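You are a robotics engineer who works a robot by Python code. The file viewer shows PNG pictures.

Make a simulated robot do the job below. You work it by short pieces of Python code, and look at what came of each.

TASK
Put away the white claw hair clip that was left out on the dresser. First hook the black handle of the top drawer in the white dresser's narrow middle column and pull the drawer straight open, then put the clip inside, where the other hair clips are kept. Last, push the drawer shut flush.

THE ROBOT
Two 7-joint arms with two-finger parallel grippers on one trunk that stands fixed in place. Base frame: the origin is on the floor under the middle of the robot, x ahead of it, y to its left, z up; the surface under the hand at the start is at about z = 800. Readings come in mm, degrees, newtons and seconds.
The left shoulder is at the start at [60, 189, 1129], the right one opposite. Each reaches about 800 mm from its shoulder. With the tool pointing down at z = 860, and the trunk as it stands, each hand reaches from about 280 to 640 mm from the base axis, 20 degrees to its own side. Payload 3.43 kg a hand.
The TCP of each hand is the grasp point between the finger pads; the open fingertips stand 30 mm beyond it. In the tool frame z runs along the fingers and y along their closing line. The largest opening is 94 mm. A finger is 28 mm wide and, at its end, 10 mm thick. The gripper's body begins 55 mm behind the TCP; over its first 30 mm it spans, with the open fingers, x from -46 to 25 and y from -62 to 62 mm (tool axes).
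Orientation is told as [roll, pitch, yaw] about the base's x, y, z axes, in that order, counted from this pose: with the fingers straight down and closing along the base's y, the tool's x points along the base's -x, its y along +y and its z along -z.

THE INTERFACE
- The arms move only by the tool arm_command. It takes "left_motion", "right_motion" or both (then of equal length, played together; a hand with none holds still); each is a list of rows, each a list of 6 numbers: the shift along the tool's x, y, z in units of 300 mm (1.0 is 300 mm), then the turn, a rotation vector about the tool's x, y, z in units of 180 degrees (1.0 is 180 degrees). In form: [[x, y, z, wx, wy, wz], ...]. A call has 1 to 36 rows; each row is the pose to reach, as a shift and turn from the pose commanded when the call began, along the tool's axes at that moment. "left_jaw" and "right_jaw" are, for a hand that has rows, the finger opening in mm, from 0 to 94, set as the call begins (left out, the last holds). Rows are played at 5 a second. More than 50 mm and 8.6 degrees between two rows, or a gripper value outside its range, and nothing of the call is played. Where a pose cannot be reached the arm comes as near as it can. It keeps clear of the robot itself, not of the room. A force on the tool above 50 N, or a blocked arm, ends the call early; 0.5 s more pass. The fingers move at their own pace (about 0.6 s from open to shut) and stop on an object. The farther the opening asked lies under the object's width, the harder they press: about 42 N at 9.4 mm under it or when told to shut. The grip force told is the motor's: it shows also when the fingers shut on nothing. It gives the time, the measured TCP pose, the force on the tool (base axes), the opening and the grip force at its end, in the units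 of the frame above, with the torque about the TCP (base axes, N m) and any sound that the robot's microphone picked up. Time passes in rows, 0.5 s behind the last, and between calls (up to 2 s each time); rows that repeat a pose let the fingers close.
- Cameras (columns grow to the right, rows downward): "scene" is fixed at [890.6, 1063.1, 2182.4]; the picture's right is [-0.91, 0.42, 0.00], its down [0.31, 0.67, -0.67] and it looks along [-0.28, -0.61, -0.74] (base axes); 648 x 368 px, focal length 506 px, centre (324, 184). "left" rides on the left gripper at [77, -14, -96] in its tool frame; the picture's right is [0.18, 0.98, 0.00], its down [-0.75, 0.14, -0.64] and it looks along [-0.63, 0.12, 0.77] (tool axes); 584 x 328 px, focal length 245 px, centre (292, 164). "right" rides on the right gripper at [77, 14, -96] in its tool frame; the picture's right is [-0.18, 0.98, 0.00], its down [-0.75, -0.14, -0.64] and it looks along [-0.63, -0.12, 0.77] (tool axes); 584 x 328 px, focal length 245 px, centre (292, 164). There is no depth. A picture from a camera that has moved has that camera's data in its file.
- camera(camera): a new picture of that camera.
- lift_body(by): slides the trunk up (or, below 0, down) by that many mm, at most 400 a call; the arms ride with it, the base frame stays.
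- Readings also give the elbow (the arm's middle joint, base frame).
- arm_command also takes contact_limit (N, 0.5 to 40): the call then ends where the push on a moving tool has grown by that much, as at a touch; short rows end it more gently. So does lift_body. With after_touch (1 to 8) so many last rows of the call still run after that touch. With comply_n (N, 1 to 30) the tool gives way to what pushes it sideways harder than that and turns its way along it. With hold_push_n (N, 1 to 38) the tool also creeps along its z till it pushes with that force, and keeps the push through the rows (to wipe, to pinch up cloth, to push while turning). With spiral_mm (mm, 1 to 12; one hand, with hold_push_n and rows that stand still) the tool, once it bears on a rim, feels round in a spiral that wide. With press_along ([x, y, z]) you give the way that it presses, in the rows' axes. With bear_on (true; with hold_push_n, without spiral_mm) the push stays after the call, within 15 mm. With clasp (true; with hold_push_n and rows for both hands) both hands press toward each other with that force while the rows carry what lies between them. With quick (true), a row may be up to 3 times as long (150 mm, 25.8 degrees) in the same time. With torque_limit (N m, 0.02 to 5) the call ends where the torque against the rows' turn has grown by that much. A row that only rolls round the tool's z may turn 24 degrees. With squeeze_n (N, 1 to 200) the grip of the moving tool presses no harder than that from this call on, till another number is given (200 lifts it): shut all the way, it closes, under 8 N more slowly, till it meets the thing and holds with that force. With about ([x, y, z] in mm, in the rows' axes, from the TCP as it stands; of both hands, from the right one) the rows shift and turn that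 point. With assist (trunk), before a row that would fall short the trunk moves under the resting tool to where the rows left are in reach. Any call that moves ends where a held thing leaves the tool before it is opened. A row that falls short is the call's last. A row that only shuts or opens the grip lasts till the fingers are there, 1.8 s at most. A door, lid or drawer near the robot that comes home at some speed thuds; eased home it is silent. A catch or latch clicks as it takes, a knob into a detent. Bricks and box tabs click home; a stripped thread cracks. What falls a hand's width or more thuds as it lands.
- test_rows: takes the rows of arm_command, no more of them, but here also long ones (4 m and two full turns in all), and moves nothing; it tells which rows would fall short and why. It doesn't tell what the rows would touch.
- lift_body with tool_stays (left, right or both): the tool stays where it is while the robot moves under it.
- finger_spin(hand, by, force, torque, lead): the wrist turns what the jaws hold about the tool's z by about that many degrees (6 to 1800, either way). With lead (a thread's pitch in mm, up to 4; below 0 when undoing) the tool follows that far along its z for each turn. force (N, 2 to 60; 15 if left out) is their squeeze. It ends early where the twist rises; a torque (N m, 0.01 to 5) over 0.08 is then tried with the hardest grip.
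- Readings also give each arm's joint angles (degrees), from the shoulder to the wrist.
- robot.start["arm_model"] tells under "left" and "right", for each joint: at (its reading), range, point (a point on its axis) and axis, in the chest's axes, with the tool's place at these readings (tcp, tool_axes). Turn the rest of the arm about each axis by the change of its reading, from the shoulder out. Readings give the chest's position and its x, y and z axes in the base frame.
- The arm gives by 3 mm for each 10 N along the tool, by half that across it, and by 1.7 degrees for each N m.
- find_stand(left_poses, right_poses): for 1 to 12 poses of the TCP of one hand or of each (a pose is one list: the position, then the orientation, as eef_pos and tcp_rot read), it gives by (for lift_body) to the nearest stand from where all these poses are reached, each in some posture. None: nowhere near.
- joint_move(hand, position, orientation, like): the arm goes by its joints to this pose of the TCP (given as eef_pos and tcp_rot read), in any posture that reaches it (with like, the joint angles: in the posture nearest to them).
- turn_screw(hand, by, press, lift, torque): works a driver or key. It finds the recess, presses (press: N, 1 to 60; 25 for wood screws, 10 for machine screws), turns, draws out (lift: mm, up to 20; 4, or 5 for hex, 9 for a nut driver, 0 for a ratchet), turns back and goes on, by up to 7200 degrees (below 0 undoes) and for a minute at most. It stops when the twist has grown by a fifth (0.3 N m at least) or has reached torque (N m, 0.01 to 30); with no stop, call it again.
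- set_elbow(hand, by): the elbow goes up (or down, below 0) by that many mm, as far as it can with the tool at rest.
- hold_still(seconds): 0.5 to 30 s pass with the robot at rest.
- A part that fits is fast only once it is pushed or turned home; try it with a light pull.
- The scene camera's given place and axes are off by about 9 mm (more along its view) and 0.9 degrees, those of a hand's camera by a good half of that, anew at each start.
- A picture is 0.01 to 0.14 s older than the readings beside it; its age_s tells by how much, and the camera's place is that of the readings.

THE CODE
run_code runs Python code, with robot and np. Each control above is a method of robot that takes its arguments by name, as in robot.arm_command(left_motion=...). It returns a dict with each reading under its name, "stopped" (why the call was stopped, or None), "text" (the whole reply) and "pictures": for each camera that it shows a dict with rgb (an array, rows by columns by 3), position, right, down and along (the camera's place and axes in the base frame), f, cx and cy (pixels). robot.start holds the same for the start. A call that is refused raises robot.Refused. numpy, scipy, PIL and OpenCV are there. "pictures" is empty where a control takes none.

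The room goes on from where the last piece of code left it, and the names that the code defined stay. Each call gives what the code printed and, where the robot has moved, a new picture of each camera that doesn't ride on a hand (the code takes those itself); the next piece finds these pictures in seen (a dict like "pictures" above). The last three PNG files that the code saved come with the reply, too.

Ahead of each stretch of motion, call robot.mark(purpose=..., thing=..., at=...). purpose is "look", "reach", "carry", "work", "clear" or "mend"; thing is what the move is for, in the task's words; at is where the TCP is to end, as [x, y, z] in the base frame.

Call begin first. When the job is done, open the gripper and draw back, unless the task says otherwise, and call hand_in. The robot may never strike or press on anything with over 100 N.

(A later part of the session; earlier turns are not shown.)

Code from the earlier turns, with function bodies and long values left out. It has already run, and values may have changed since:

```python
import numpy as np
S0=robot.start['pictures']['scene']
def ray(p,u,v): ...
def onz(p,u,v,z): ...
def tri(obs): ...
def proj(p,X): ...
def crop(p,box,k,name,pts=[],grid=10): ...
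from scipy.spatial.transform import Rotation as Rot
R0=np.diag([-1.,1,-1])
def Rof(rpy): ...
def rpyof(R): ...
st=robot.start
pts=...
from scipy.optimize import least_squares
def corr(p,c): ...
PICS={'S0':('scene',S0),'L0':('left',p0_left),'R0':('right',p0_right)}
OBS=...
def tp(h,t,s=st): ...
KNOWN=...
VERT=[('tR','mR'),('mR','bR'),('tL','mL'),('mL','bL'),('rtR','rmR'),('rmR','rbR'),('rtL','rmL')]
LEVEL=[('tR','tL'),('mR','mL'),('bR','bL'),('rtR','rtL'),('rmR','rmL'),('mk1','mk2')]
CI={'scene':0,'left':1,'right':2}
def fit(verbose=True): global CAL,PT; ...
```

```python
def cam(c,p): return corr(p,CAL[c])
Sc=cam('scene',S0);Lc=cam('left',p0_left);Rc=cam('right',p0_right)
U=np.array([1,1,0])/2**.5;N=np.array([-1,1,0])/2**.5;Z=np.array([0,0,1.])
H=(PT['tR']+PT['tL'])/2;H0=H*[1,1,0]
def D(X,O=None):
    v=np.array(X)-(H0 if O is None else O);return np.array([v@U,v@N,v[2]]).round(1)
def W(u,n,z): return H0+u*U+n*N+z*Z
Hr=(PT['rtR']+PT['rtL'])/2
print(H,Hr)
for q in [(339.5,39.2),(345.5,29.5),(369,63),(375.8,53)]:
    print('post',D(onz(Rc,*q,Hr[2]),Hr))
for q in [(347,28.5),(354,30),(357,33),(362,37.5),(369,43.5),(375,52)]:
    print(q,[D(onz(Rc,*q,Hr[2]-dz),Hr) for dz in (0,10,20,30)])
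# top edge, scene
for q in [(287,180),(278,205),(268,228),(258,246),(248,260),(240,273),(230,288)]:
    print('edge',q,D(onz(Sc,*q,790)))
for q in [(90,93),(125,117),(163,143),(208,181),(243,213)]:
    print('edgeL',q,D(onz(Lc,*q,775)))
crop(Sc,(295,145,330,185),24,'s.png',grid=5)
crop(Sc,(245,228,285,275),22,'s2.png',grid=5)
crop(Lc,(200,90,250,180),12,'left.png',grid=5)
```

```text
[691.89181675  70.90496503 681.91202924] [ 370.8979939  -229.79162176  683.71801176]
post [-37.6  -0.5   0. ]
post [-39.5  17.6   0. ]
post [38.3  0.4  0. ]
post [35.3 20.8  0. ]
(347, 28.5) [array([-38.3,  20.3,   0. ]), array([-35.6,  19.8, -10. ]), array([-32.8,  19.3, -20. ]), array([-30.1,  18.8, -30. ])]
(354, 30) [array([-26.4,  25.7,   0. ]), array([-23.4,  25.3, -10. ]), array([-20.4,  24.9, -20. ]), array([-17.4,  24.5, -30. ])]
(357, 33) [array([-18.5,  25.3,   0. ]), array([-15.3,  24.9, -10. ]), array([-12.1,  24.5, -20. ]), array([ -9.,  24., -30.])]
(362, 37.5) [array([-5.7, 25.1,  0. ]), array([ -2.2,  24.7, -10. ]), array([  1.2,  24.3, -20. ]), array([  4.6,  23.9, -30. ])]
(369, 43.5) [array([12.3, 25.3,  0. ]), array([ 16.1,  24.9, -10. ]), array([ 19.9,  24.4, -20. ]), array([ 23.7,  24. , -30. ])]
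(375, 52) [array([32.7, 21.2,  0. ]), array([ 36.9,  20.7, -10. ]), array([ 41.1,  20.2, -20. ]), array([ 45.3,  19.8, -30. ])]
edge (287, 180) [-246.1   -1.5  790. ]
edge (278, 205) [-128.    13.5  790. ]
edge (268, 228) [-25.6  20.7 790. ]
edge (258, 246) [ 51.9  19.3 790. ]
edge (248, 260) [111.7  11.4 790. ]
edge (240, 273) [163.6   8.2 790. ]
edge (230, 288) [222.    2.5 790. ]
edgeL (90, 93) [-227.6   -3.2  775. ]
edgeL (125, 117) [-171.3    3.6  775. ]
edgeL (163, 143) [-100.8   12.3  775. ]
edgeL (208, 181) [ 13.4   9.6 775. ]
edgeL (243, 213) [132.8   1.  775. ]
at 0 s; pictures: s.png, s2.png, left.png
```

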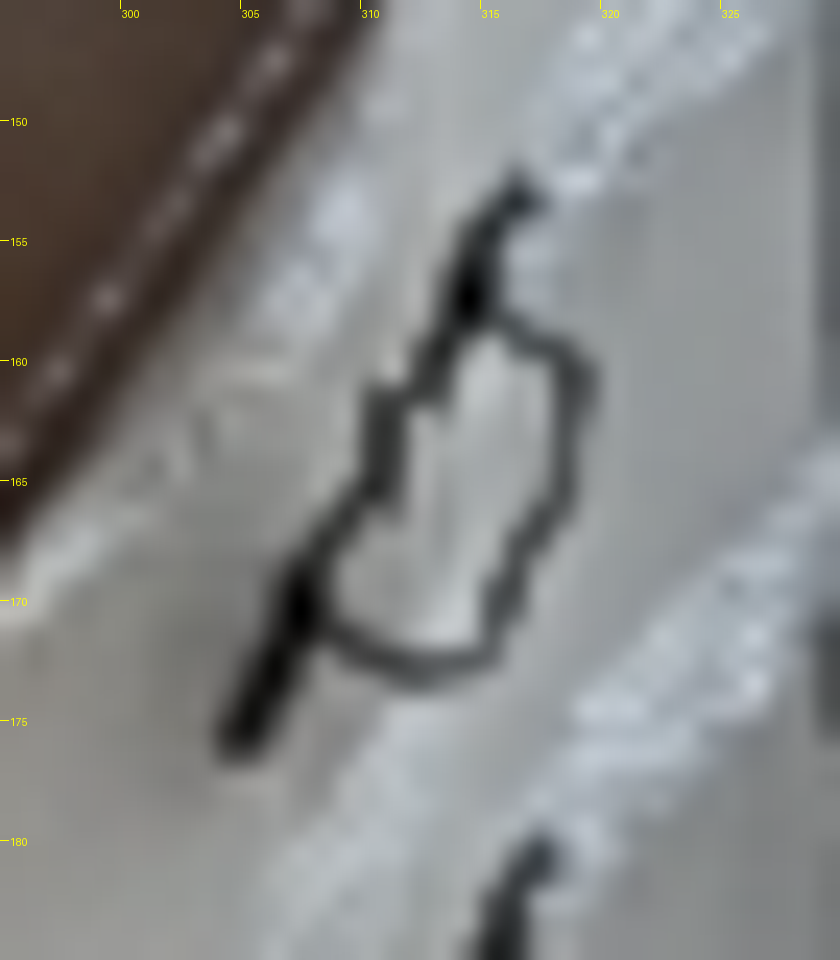

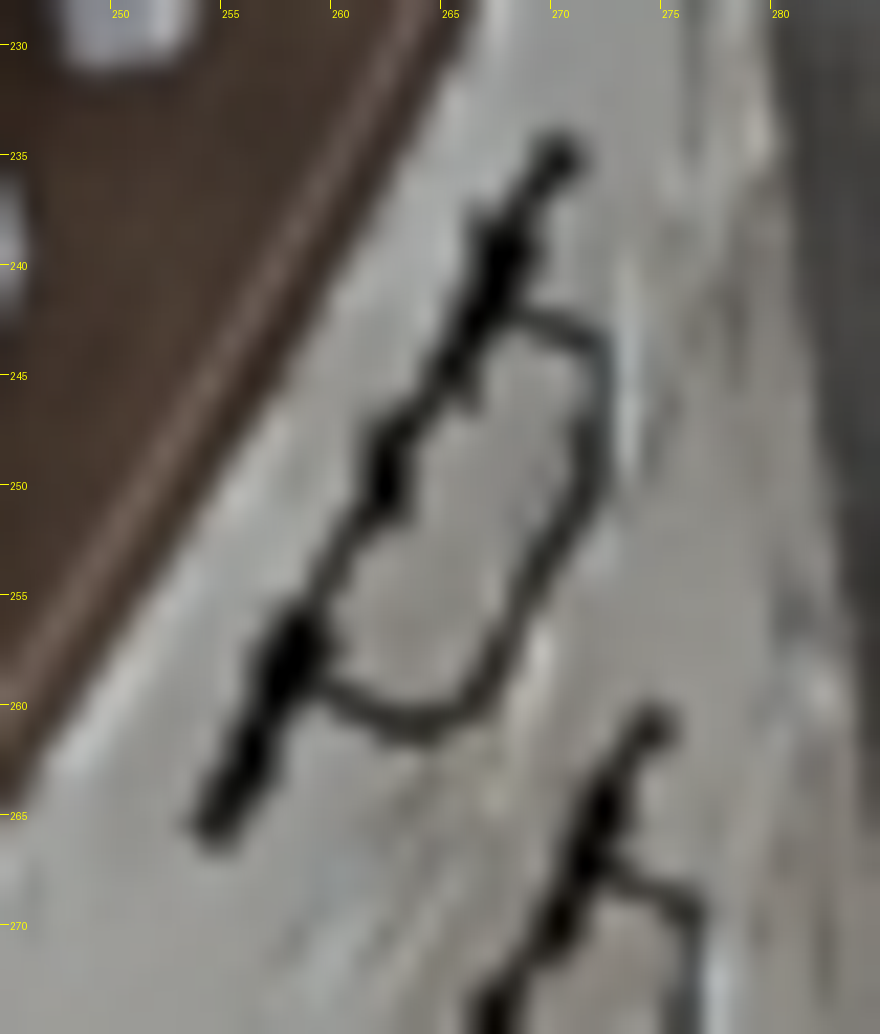

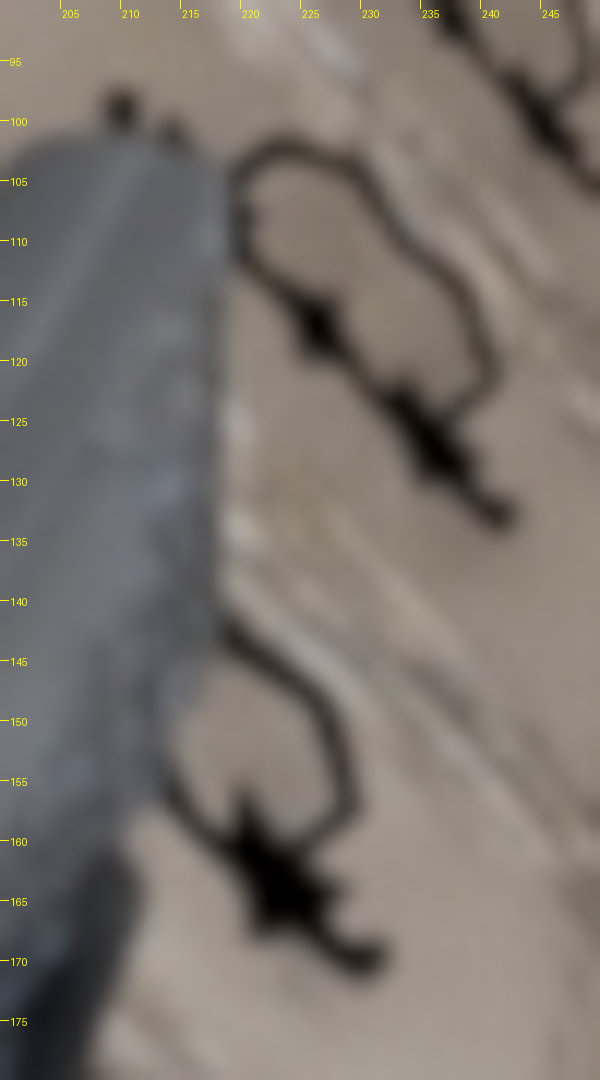

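```python
def T(*obs):
    X,r=tri(list(obs));return D(X),r
print('top corner L',T((Sc,263.3,261.2),(Lc,229.3,157.3)))
print('top low L',T((Sc,266.8,260),(Lc,226.8,149)))
print('top mid',T((Sc,269.2,254.5),(Lc,219,142.7)))
print('mid corner R',T((Sc,276.5,269.3),(Lc,223.3,102)))
for nm,a,b in [('rt cornerR',(318.8,160),(346,29)),('rt lowR',(318.5,166),(354,30)),('rt lowL',(315.2,172.2),(369,43.5)),('rt cornerL',(312,173),(375.8,53))]:
    X,r=tri([(Sc,*a),(Rc,*b)]);print(nm,D(X,Hr),r)
X,r=tri([(Sc,261.5,198.5),(Lc,126,161)]);print('clip',X,D(X),r)
# column dividers on plane n=-5
def onn(p,u,v,n):
    o,d=ray(p,u,v);return o+d*(n-(o-H0)@N)/(d@N)
for q in [(138,124),(170,92),(198,63),(211,48),(126,116),(206,42),(250.5,213),(256.5,213),(267,117)]:
    print(q,D(onn(Lc,*q,-10)),D(onn(Lc,*q,-20)))
for nm,q in [('nail',(250.5,228)),('pigfoot',(240,209)),('box',(245.5,238))]:
    print(nm,onz(Sc,*q,805).round(),D(onz(Sc,*q,805)))
crop(Sc,(245,183,280,213),30,'s.png',grid=5)
crop(Lc,(100,135,155,185),20,'left.png',grid=5)
```

```text
top corner L (array([ 38. ,  19. , 675.3]), array([0.3, 0.3]))
top low L (array([ 21.9,  23.1, 661.9]), array([0.3, 0.3]))
top mid (array([ -2.1,  21.3, 661.9]), array([0.9, 0.9]))
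mid corner R (array([-37.9,  20.4, 503.5]), array([0.6, 0.6]))
rt cornerR [-37.9  19.2  -6. ] [0.9 0.9]
rt lowR [-19.9  25.  -21.8] [0.1 0.1]
rt lowL [ 19.3  25.  -18.6] [0.4 0.4]
rt cornerL [38.  19.9 -5.9] [0.7 0.7]
clip [637.6 -45.4 809.9] [-120.6  -43.8  809.9] [1.1 1.1]
(138, 124) [-149.1  -10.   753.7] [-148.3  -20.   742.9]
(170, 92) [-147.3  -10.   606.4] [-146.5  -20.   591.6]
(198, 63) [-146.6  -10.   393.8] [-145.7  -20.   373.2]
(211, 48) [-149.3  -10.   237.4] [-148.5  -20.   212.5]
(126, 116) [-171.2  -10.   757.1] [-171.   -20.   746.4]
(206, 42) [-172.5  -10.   237.6] [-172.3  -20.   212.7]
(250.5, 213) [167.  -10.  746.9] [176.5 -20.  735.9]
(256.5, 213) [188.2 -10.  732.5] [198.3 -20.  721.2]
(267, 117) [167.2 -10.  247.5] [176.6 -20.  222.8]
nail [715.  53. 805.] [  3.2 -28.9 805. ]
pigfoot [720. -39. 805.] [-58.1 -97.8 805. ]
box [743.  84. 805.] [ 45.4 -27.1 805. ]
at 0 s; pictures: s.png, left.png
```

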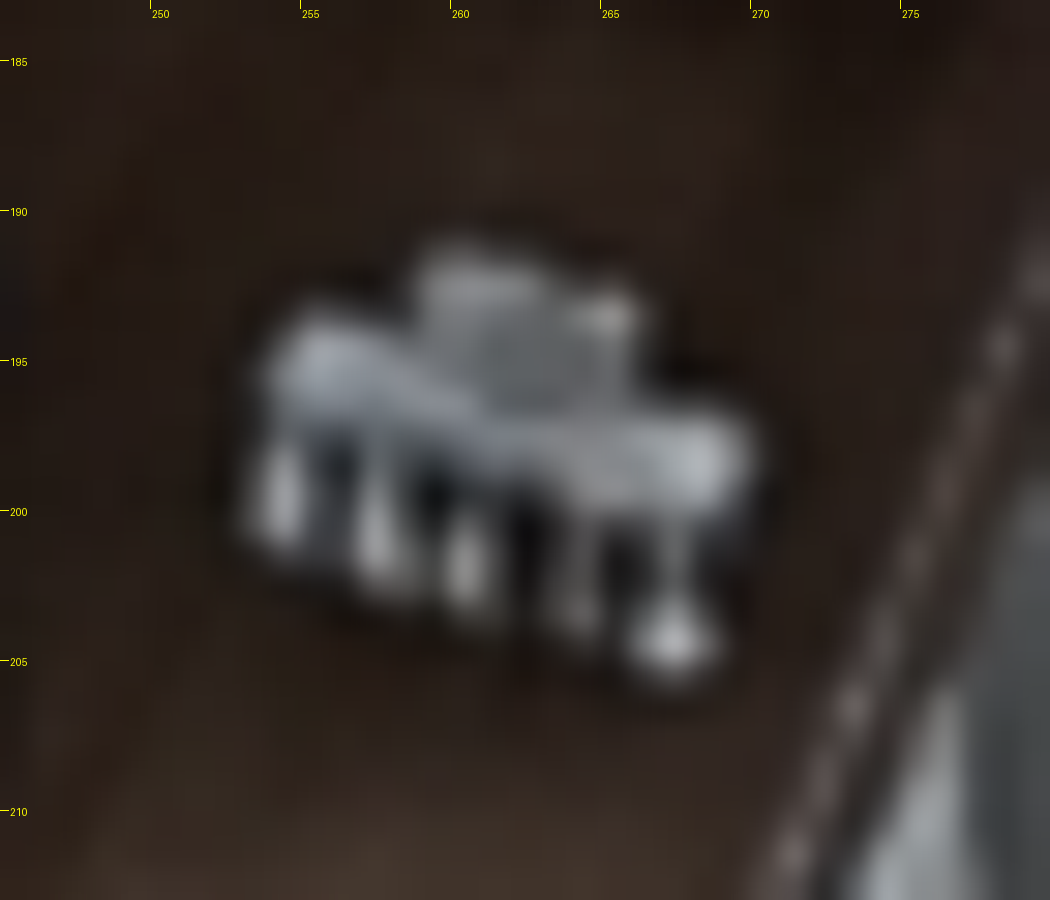

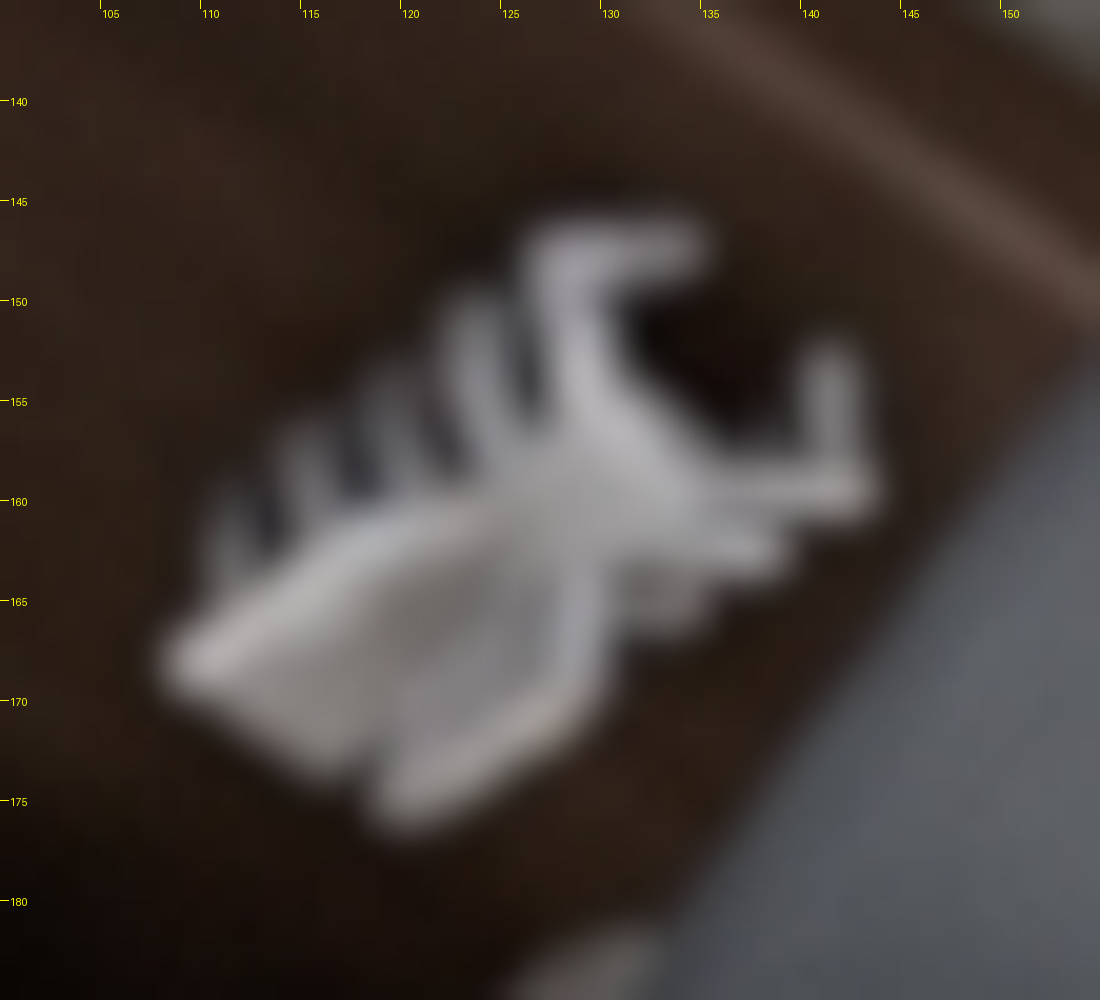

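```python
print('knee +u front',T((Sc,267.4,204.3),(Lc,142.3,159.3)))
print('knee +u 2',T((Sc,264.2,203.3),(Lc,138,162.5)))
for q in [(254.3,200.3),(257.5,201.3),(260.5,202.3),(264.2,203.3),(267.4,204.3)]: print(D(onz(Sc,*q,806)))
for q in [(111.5,160.5),(115.3,157.5),(119.3,154.5),(123.5,151.3),(128,147.8)]: print('L',D(onz(Lc,*q,806)))
print('wing',T((Sc,266,193.3),(Lc,123,160.8)),T((Sc,259,191.8),(Lc,112,166.5)))
def Rtool(theta,mode,az=0):
    # tool tilted by theta toward -N (turned by az about z); mode 'hook': closing in the N-Z plane, 'pinch': closing along U
    Q=Rot.from_euler('z',az,degrees=True).as_matrix();n=Q@N;u=Q@U
    t=np.radians(theta);z=-np.sin(t)*n-np.cos(t)*Z
    if mode=='hook': x=-u;y=np.cross(z,x)
    else: y=u;x=np.cross(y,z)
    return np.array([x,y,z]).T
Rh=Rtool(40,'hook');bar=W(0,24,663)
Ph=bar-15*Rh[:,2]
def pose(P,R): return [float(v) for v in list(P)+list(rpyof(R))]
print(Ph,rpyof(Rh))
print(robot.find_stand(left_poses=[pose(Ph,Rh),pose(Ph-50*Rh[:,2],Rh),pose(Ph+220*N,Rh)])['text'])
C=np.array([637.6,-45.4,830])
for th in (0,15,25,35):
    print(th,'R',robot.find_stand(left_poses=[pose(Ph,Rh)],right_poses=[pose(C,Rtool(th,'pinch'))])['text'])
    print(th,'L',robot.find_stand(left_poses=[pose(Ph,Rh),pose(C,Rtool(th,'pinch'))])['text'])
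print(proj(Sc,Lc['position']))
```

```text
knee +u front (array([-105.9,  -15.6,  808.8]), array([0.5, 0.5]))
knee +u 2 (array([-106. ,  -27.7,  809.5]), array([0.5, 0.5]))
[-108.8  -67.   806. ]
[-108.4  -54.5  806. ]
[-107.7  -42.7  806. ]
[-107.9  -28.7  806. ]
[-107.5  -16.3  806. ]
L [-134.8  -67.5  806. ]
L [-134.8  -55.5  806. ]
L [-134.7  -43.3  806. ]
L [-134.6  -30.7  806. ]
L [-134.6  -17.4  806. ]
wing (array([-128.7,  -26.5,  831.5]), array([4.3, 4.3])) (array([-130.9,  -55.4,  828.2]), array([2.6, 2.6]))
[668.10346184  94.69331994 674.49066665] [-4.00000000e+01  1.27222187e-14  4.50000000e+01]
by: -300.0
0 R by: None
0 L by: None
15 R by: None
15 L by: None
25 R by: -200.0
25 L by: -200.0
35 R by: -200.0
35 L by: -200.0
[383.48411341 145.78013831]
at 0 s; pictures: scene
```

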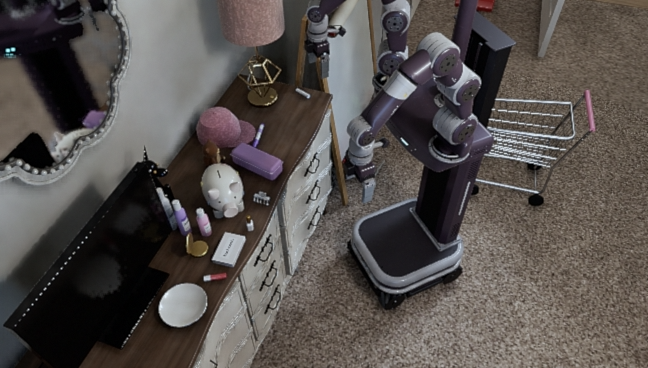

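```python
AM=robot.start['arm_model']
def fk(h,q,chest):
    m=AM[h];Rm=np.eye(3);t=np.zeros(3);pts=[]
    for i in range(7):
        p=np.array(m['point'][i]);a=np.array(m['axis'][i]);a=a/np.linalg.norm(a)
        pts.append(Rm@p+t+chest)
        Ri=Rot.from_rotvec(a*np.radians(q[i]-m['at'][i])).as_matrix()
        t=Rm@(p-Ri@p)+t;Rm=Rm@Ri
    return Rm@np.array(m['tcp'])+t+chest,Rm@np.array(m['tool_axes']).T,np.array(pts)
def ik(h,P,R,chest,q0):
    rg=np.array(AM[h]['range']);q0=np.clip(q0,rg[:,0]+.01,rg[:,1]-.01)
    def f(q):
        p,r,_=fk(h,q,chest)
        return np.r_[p-P,5*np.degrees(Rot.from_matrix(r@R.T).as_rotvec()),0.01*(q-q0)]
    s=least_squares(f,q0,bounds=(rg[:,0],rg[:,1]))
    return s.x,np.linalg.norm(s.fun[:3]),np.linalg.norm(s.fun[3:6])/5
ch0=np.array(st['chest position'])
qL=np.array(st['left_joint angles']);qR=np.array(st['right_joint angles'])
def show(nm,h,P,R,dz):
    q,e,er=ik(h,P,R,ch0+[0,0,dz],qL if h=='left' else qR)
    pts=fk(h,q,ch0+[0,0,dz])[2]
    print(f'{nm:12s}',h[0],q.round(0),'err',round(e,1),round(er,1),'sh-wr',round(np.linalg.norm(pts[5]-pts[1])),'elb',pts[3].round())
for dz in (-170,-200,-230,-260):
    print('dz',dz)
    for th in (40,45):
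        Rh=Rtool(th,'hook');Ph=bar-15*Rh[:,2]
        show(f'hook{th}','left',Ph,Rh,dz);show('open150','left',Ph+150*N,Rh,dz);show('open220','left',Ph+220*N,Rh,dz)
    for th in (25,35):
        Rp=Rtool(th,'pinch');Pc=W(-121,-42,812)-22*Rp[:,2]
        show(f'clip{th}','left',Pc,Rp,dz);show(f'clip{th}','right',Pc,Rp,dz)
    for th in (0,15,25):
        Rp=Rtool(th,'pinch')
        show(f'drop{th}','right',W(-60,80,660),Rp,dz);show(f'drop{th}','left',W(-60,80,660),Rp,dz)
```

```text
dz -170
hook40       l [ -0.  65.  20.  53.  68.  29. -12.] err 0.0 0.0 sh-wr 530 elb [ 366.  189. 1007.]
open150      l [ 14.  40.  48.  64.  82.  34. -43.] err 0.0 0.0 sh-wr 440 elb [ 314.  254. 1052.]
open220      l [ 23.  34.  53.  69.  81.  37. -51.] err 0.0 0.0 sh-wr 411 elb [ 289.  288. 1065.]
hook45       l [  1.  63.  26.  50.  80.  31. -24.] err 0.0 0.0 sh-wr 524 elb [ 361.  195. 1000.]
open150      l [ 16.  41.  49.  64.  89.  38. -51.] err 0.0 0.0 sh-wr 437 elb [ 313.  262. 1045.]
open220      l [ 25.  36.  53.  70.  87.  42. -58.] err 0.0 0.0 sh-wr 410 elb [ 290.  297. 1057.]
clip25       l [-18.  52.   5.  60.  17.  41. -38.] err 0.0 0.0 sh-wr 537 elb [ 325.  103. 1112.]
clip25       r [-22.  63. -12.  67. -28.  55.  82.] err 4.2 1.2 sh-wr 545 elb [ 324.  -79. 1107.]
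clip35       l [-16.  42.  18.  64.  36.  28. -56.] err 0.0 0.0 sh-wr 505 elb [ 312.  116. 1124.]
clip35       r [-26.  60.  -6.  66. -41.  55.  94.] err 0.0 0.0 sh-wr 539 elb [ 318.  -62. 1104.]
drop0        r [-27.  87. -12.  47.   0.  55.  72.] err 15.6 3.6 sh-wr 578 elb [346. -42. 975.]
drop0        l [-11.  72.   4.  54.  -0.  50. -34.] err 0.0 0.0 sh-wr 550 elb [ 368.  129. 1013.]
drop15       r [-32.  96. -12.  27. 164. -66. -97.] err 0.2 0.0 sh-wr 593 elb [331. -18. 924.]
drop15       l [ -8.  60.  16.  65.  19.  29. -53.] err 0.0 0.0 sh-wr 509 elb [ 358.  149. 1044.]
drop25       r [-35.  94. -11.  35. 152. -62. -86.] err 0.0 0.0 sh-wr 589 elb [322.  -3. 937.]
drop25       l [ -5.  48.  39.  55.  42.  24. -76.] err 0.0 0.0 sh-wr 486 elb [ 338.  164. 1037.]
dz -200
hook40       l [-0. 61. 19. 56. 65. 30. -9.] err 0.0 0.0 sh-wr 523 elb [ 362.  189. 1001.]
open150      l [ 14.  36.  46.  68.  79.  34. -39.] err 0.0 0.0 sh-wr 432 elb [ 307.  253. 1047.]
open220      l [ 23.  30.  51.  74.  79.  37. -48.] err 0.0 0.0 sh-wr 402 elb [ 282.  285. 1060.]
hook45       l [  1.  58.  26.  54.  77.  31. -22.] err 0.0 0.0 sh-wr 516 elb [357. 194. 995.]
open150      l [ 16.  36.  48.  68.  87.  38. -48.] err 0.0 0.0 sh-wr 429 elb [ 306.  260. 1040.]
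open220      l [ 25.  31.  51.  74.  84.  42. -55.] err 0.0 0.0 sh-wr 401 elb [ 282.  293. 1052.]
clip25       l [-18.  51.   4.  59.  16.  45. -36.] err 0.0 0.0 sh-wr 541 elb [ 319.  105. 1094.]
clip25       r [-22.  59. -12.  69. -28.  55.  81.] err 8.8 2.6 sh-wr 540 elb [ 314.  -84. 1097.]
clip35       l [-16.  41.  14.  66.  32.  31. -53.] err 0.0 0.0 sh-wr 508 elb [ 305.  118. 1110.]
clip35       r [-26.  59. -12.  72. -41.  55.  93.] err 3.8 1.2 sh-wr 534 elb [ 309.  -68. 1094.]
drop0        r [-27.  82. -12.  51.   0.  55.  72.] err 16.2 3.9 sh-wr 572 elb [344. -43. 972.]
drop0        l [-11.  68.   5.  56.  -0.  52. -34.] err 0.0 0.0 sh-wr 546 elb [ 363.  130. 1005.]
drop15       r [-32.  89. -11.  35. 164. -65. -96.] err 0.0 0.0 sh-wr 588 elb [333. -17. 931.]
drop15       l [ -8.  56.  15.  67.  18.  31. -52.] err 0.0 0.0 sh-wr 504 elb [ 351.  150. 1037.]
drop25       r [-35.  88. -11.  40. 152. -61. -86.] err 0.0 0.0 sh-wr 584 elb [323.  -2. 938.]
drop25       l [ -5.  45.  36.  60.  40.  25. -74.] err 0.0 0.0 sh-wr 480 elb [ 334.  164. 1033.]
dz -230
hook40       l [-0. 57. 17. 59. 63. 31. -6.] err 0.0 0.0 sh-wr 519 elb [356. 189. 994.]
open150      l [ 14.  32.  43.  72.  76.  35. -36.] err 0.0 0.0 sh-wr 427 elb [ 300.  251. 1041.]
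open220      l [ 23.  26.  48.  78.  76.  38. -44.] err 0.0 0.0 sh-wr 396 elb [ 274.  281. 1053.]
hook45       l [  1.  54.  24.  57.  75.  32. -18.] err 0.0 0.0 sh-wr 511 elb [352. 194. 989.]
open150      l [ 16.  32.  46.  72.  84.  38. -44.] err 0.0 0.0 sh-wr 422 elb [ 298.  258. 1034.]
open220      l [ 25.  27.  49.  78.  82.  42. -52.] err 0.0 0.0 sh-wr 394 elb [ 273.  289. 1046.]
clip25       l [-18.  50.   2.  58.  15.  49. -34.] err 0.0 0.0 sh-wr 547 elb [ 314.  106. 1073.]
clip25       r [-22.  55. -12.  71. -27.  55.  80.] err 13.9 4.1 sh-wr 535 elb [ 304.  -89. 1084.]
clip35       l [-16.  40.  11.  67.  29.  34. -49.] err 0.0 0.0 sh-wr 513 elb [ 299.  120. 1093.]
clip35       r [-25.  55. -12.  73. -40.  55.  91.] err 8.2 2.6 sh-wr 530 elb [ 299.  -74. 1082.]
drop0        r [-27.  78. -12.  55.   0.  55.  72.] err 17.9 4.5 sh-wr 566 elb [340. -45. 968.]
drop0        l [-11.  64.   4.  58.  -0.  54. -34.] err 0.0 0.0 sh-wr 543 elb [358. 131. 996.]
drop15       r [-32.  79. -12.  54. -18.  55.  86.] err 9.6 2.4 sh-wr 568 elb [328. -21. 962.]
drop15       l [ -8.  52.  14.  69.  17.  33. -50.] err 0.0 0.0 sh-wr 501 elb [ 343.  151. 1027.]
drop25       r [-35.  83. -11.  44. 152. -62. -87.] err 0.0 0.0 sh-wr 580 elb [321.  -3. 934.]
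drop25       l [ -5.  42.  32.  65.  38.  26. -72.] err 0.0 0.0 sh-wr 476 elb [ 329.  165. 1027.]
dz -260
hook40       l [-0. 54. 16. 62. 59. 32. -2.] err 0.0 0.0 sh-wr 516 elb [350. 189. 986.]
open150      l [ 14.  29.  39.  77.  73.  35. -32.] err 0.0 0.0 sh-wr 423 elb [ 292.  249. 1034.]
open220      l [ 23.  23.  43.  83.  73.  39. -41.] err 0.0 0.0 sh-wr 392 elb [ 265.  277. 1046.]
hook45       l [  1.  51.  22.  61.  72.  32. -15.] err 0.0 0.0 sh-wr 507 elb [346. 194. 981.]
open150      l [ 16.  29.  43.  76.  81.  39. -40.] err 0.0 0.0 sh-wr 417 elb [ 289.  255. 1026.]
open220      l [ 25.  24.  46.  82.  79.  43. -48.] err 0.0 0.0 sh-wr 389 elb [ 264.  285. 1039.]
clip25       l [-18.  49.  -0.  55.  14.  54. -33.] err 0.0 0.0 sh-wr 554 elb [ 311.  108. 1050.]
clip25       r [-22.  51. -12.  73. -27.  55.  79.] err 19.4 5.7 sh-wr 532 elb [ 293.  -94. 1070.]
clip35       l [-16.  40.   8.  66.  26.  38. -45.] err 0.0 0.0 sh-wr 520 elb [ 293.  121. 1074.]
clip35       r [-25.  52. -12.  75. -40.  55.  89.] err 13.1 4.1 sh-wr 527 elb [ 289.  -80. 1068.]
drop0        r [-27.  73. -12.  59.   0.  55.  72.] err 20.3 5.3 sh-wr 560 elb [334. -48. 962.]
drop0        l [-11.  68. -12.  69.  -0.  55. -34.] err 1.2 0.3 sh-wr 540 elb [353. 132. 990.]
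drop15       r [-32.  74. -12.  58. -17.  55.  86.] err 12.0 3.2 sh-wr 562 elb [323. -25. 957.]
drop15       l [ -8.  49.  13.  70.  15.  36. -49.] err 0.0 0.0 sh-wr 499 elb [ 335.  152. 1016.]
drop25       r [-35.  75. -12.  59. -30.  55.  96.] err 9.7 2.7 sh-wr 559 elb [314. -10. 954.]
drop25       l [ -5.  40.  28.  69.  35.  28. -69.] err 0.0 0.0 sh-wr 473 elb [ 322.  166. 1019.]
at 0 s; pictures: none, as the robot has not moved
```

```python
from scipy.spatial.transform import Slerp
from scipy.interpolate import BSpline
last=dict(st)
def cur(h='left',s=None):
    s=s or last;return np.array(s[h+'_eef_pos'],float),Rof(s[h+'_tcp_rot'])
def rows_of(poses,P0,Rm0):
    return [[float(v) for v in np.r_[Rm0.T@(P-P0)/300,Rot.from_matrix(Rm0.T@R).as_rotvec()/np.pi]] for P,R in poses]
def dense(wps,blend=40):
    # polyline with rounded corners; orientation slerped by the path parameter
    Ps=[np.array(w[0],float) for w in wps];sl=Slerp(range(len(wps)),Rot.from_matrix([w[1] for w in wps]))
    out=[];a=(Ps[0],0.)
    def line(a,b):
        for t in np.linspace(0,1,60,endpoint=False): out.append((a[0]+(b[0]-a[0])*t,a[1]+(b[1]-a[1])*t))
    for i in range(1,len(Ps)-1):
        l0=np.linalg.norm(Ps[i]-Ps[i-1]);l1=np.linalg.norm(Ps[i+1]-Ps[i])
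        bl=blend[i-1] if hasattr(blend,'__len__') else blend
        f0=min(.5,bl/l0);f1=min(.5,bl/l1)
        b=(Ps[i]+(Ps[i-1]-Ps[i])*f0,i-f0);c=(Ps[i]+(Ps[i+1]-Ps[i])*f1,i+f1)
        line(a,b)
        for t in np.linspace(0,1,40,endpoint=False):
            out.append(((1-t)**2*b[0]+2*t*(1-t)*Ps[i]+t*t*c[0],(1-t)**2*b[1]+2*t*(1-t)*i+t*t*c[1]))
        a=c
    line(a,(Ps[-1],len(Ps)-1.));out.append((Ps[-1],len(Ps)-1.))
    return np.array([o[0] for o in out]),np.array([o[1] for o in out]),sl
def plan(wps,vmax=38,wmax=7,blend=40,ramp=2.5):
    P,s,sl=dense(wps,blend);Rr=sl(np.clip(s,0,len(wps)-1))
    c=np.r_[0,np.cumsum(np.maximum(np.linalg.norm(np.diff(P,axis=0),axis=1)/vmax,np.degrees((Rr[1:]*Rr[:-1].inv()).magnitude())/wmax)+1e-9)]
    n=2
    while True:
        k=np.arange(n)+.5;v=np.minimum(1,np.minimum(k,n-k)/ramp)
        if v.sum()>=c[-1]: break
        n+=1
    cc=np.cumsum(v)/v.sum()*c[-1]
    return [(np.array([np.interp(x,c,P[:,j]) for j in range(3)]),sl(np.clip(np.interp(x,c,s),0,len(wps)-1)).as_matrix()) for x in cc]
def rep(r):
    global last
    last=r;P,R=cur();F=np.array(r['left_ft_force'])
    print('t',r['t'],'stop',r['stopped'],'P',P,'D',D(P),'rot',r['left_tcp_rot'],'F(u,n,z)',np.round([F@U,F@N,F[2]],1),'w',r['left_width'],'grip',r['left_finger_force'],'q',r['left_joint angles'],'chest',r.get('chest position'),'right',r['right_eef_pos'])
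    for l in r['text'].split('\n'):
        if not l.startswith(('left_','right_','t:','chest','trunk')): print('  >',l)
Rh=Rtool(40,'hook');Ph=bar-15*Rh[:,2]
P0,Rm0=cur()
for dz in (160,200):
    up=np.array([0,0,dz])
    Rp=Rtool(30,'pinch');Pc=W(-121,-42,812)-22*Rp[:,2]
    seq=[(Ph-55*Rh[:,2],Rh),(Ph,Rh),(Ph+190*N,Rh),(Ph+190*N-50*Rh[:,2],Rh),(W(-60,170,860),Rtool(30,'pinch',45)),(Pc-60*Rp[:,2],Rp),(Pc,Rp),(Pc+40*Z,Rp),(W(-60,90,850),Rtool(10,'pinch',60)),(W(-60,90,660),Rtool(10,'pinch',60))]
    print(dz,robot.test_rows(left_motion=rows_of([(P+up,R) for P,R in seq],P0,Rm0))['text'])
```

```text
160 every row is in reach
200 every row is in reach
at 0 s; pictures: scene
```

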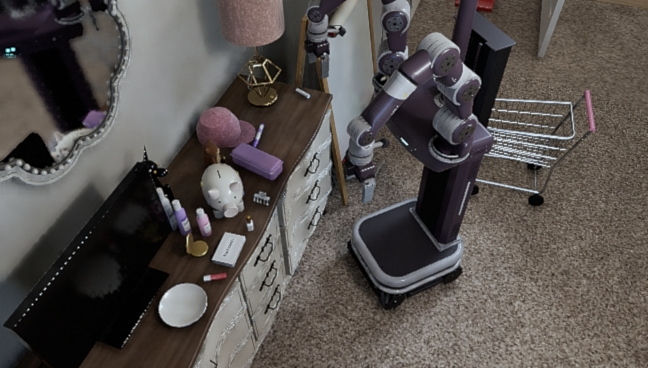

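```python
Ppre=Ph-55*Rh[:,2]
robot.mark(purpose='reach',thing='black handle of the top middle drawer',at=[float(v) for v in Ph])
rep(robot.lift_body(by=-160))
def snap(name,c='left'):
    p=robot.camera(camera=c)['pictures'][c];PICS[name]=(c,p);STATE[name]=last;return p
STATE={}
snap('L1');snap('R1','right');snap('S1','scene')
P0,Rm0=cur()
ps=plan([(P0,Rm0),(Ppre-70*Rh[:,2],Rh),(Ppre,Rh)],blend=50)
rows=rows_of(ps,P0,Rm0);print(len(rows))
t=robot.test_rows(left_motion=rows)['text'];print(t)
if 'every row' in t:
    rep(robot.arm_command(left_motion=rows,left_jaw=18))
    p=snap('L2');snap('S2','scene')
    BAIL=[W(-66.7,0,682),W(-38,0,682),W(-38,19.5,676),W(-20,24,662),W(0,24,663),W(20,24,662),W(38,19.5,676),W(38,0,682),W(66.7,0,682)]
    crop(p,(0,0,584,328),2,'left.png',[proj(cam('left',p),X) for X in BAIL],grid=20)
    p=PICS['L1'][1];crop(p,(0,0,584,328),2,'left1.png',[proj(cam('left',p),X) for X in BAIL],grid=20)
```

```text
t 2.5 stop None P [399.5 210.7 885.1] D [-107.9  305.6  885.1] rot [0.1, 0.1, -0.1] F(u,n,z) [-0.2  0.2 -0.2] w 93.9 grip 0.1 q [3.8, 8.1, 17.3, 108.8, 0.0, 45.9, -3.8] chest [2.6, -1.1, 967.4] right [281.0, -329.6, 924.2]
14
every row is in reach
t 5.8 stop None P [644.3 119.2 717.3] D [5.000e-01 6.780e+01 7.173e+02] rot [-40.2, 0.3, 45.2] F(u,n,z) [-0.4 -0.4  0.7] w 17.7 grip 0.1 q [2.9, 53.8, 24.0, 62.7, 72.8, 30.1, -20.2] chest [1.2, -0.4, 968.5] right [281.0, -329.7, 923.7]
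  > left joints allow a turn about the tool's z of: [180.0, -200.0]
at 6 s; pictures: scene, left.png, left1.png
```

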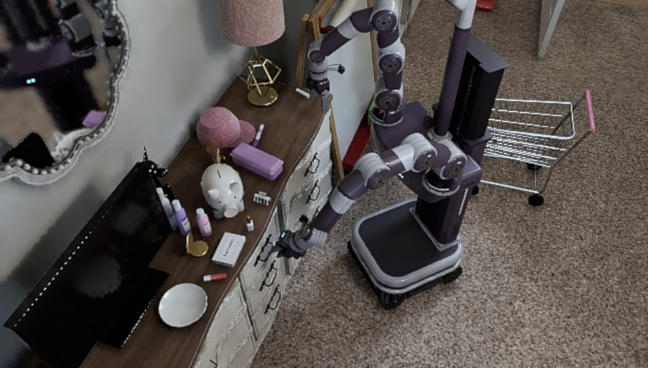

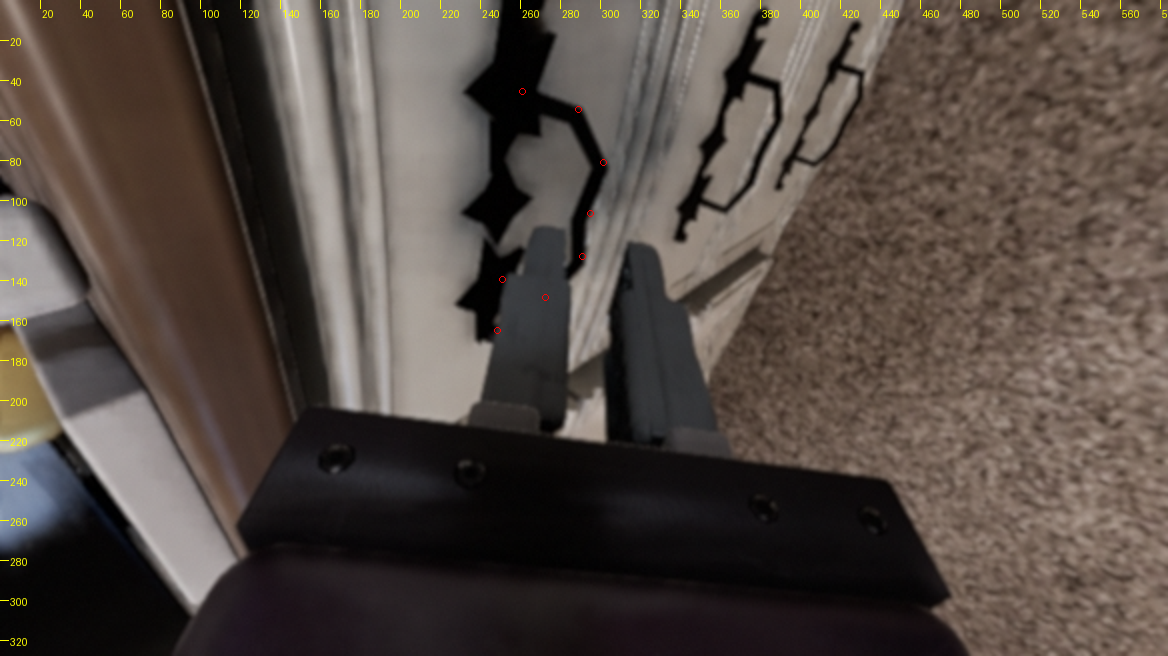

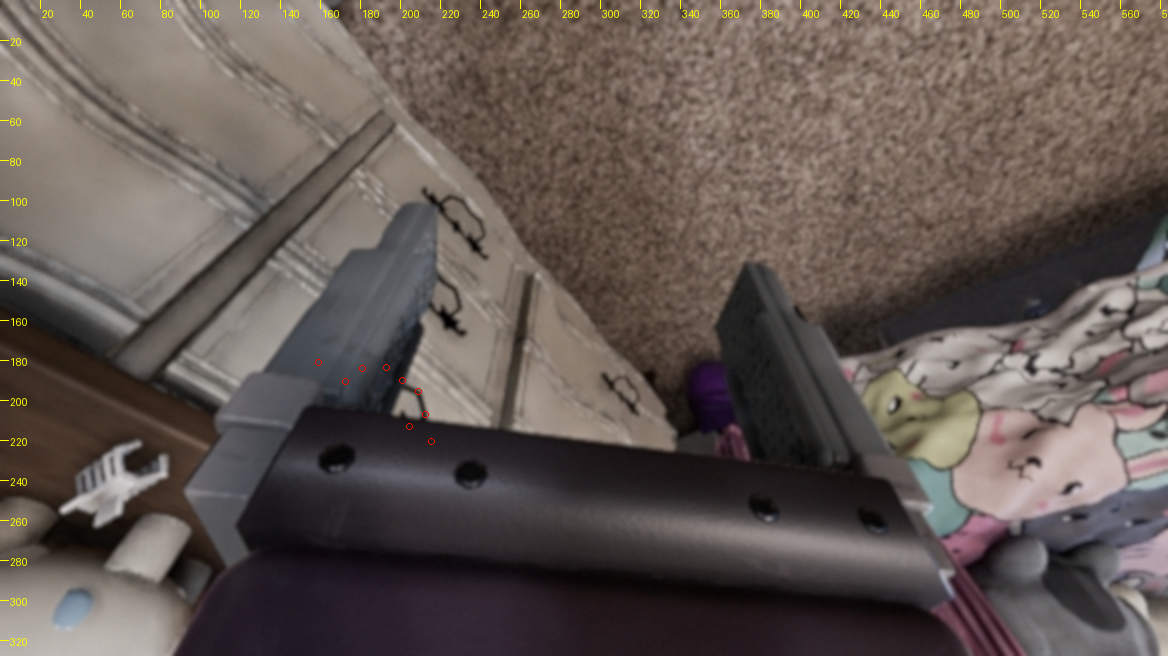

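```python
def gam(p,g=0.6):
    q=dict(p);q['rgb']=(255*(p['rgb']/255.)**g).astype(np.uint8);return q
crop(gam(PICS['L2'][1]),(220,0,450,180),6,'left.png')
crop(PICS['L1'][1],(185,85,255,220),9,'left1.png')
crop(gam(PICS['S2'][1]),(245,215,335,300),12,'s.png')
```

```text
at 6 s; pictures: left.png, left1.png, s.png
```

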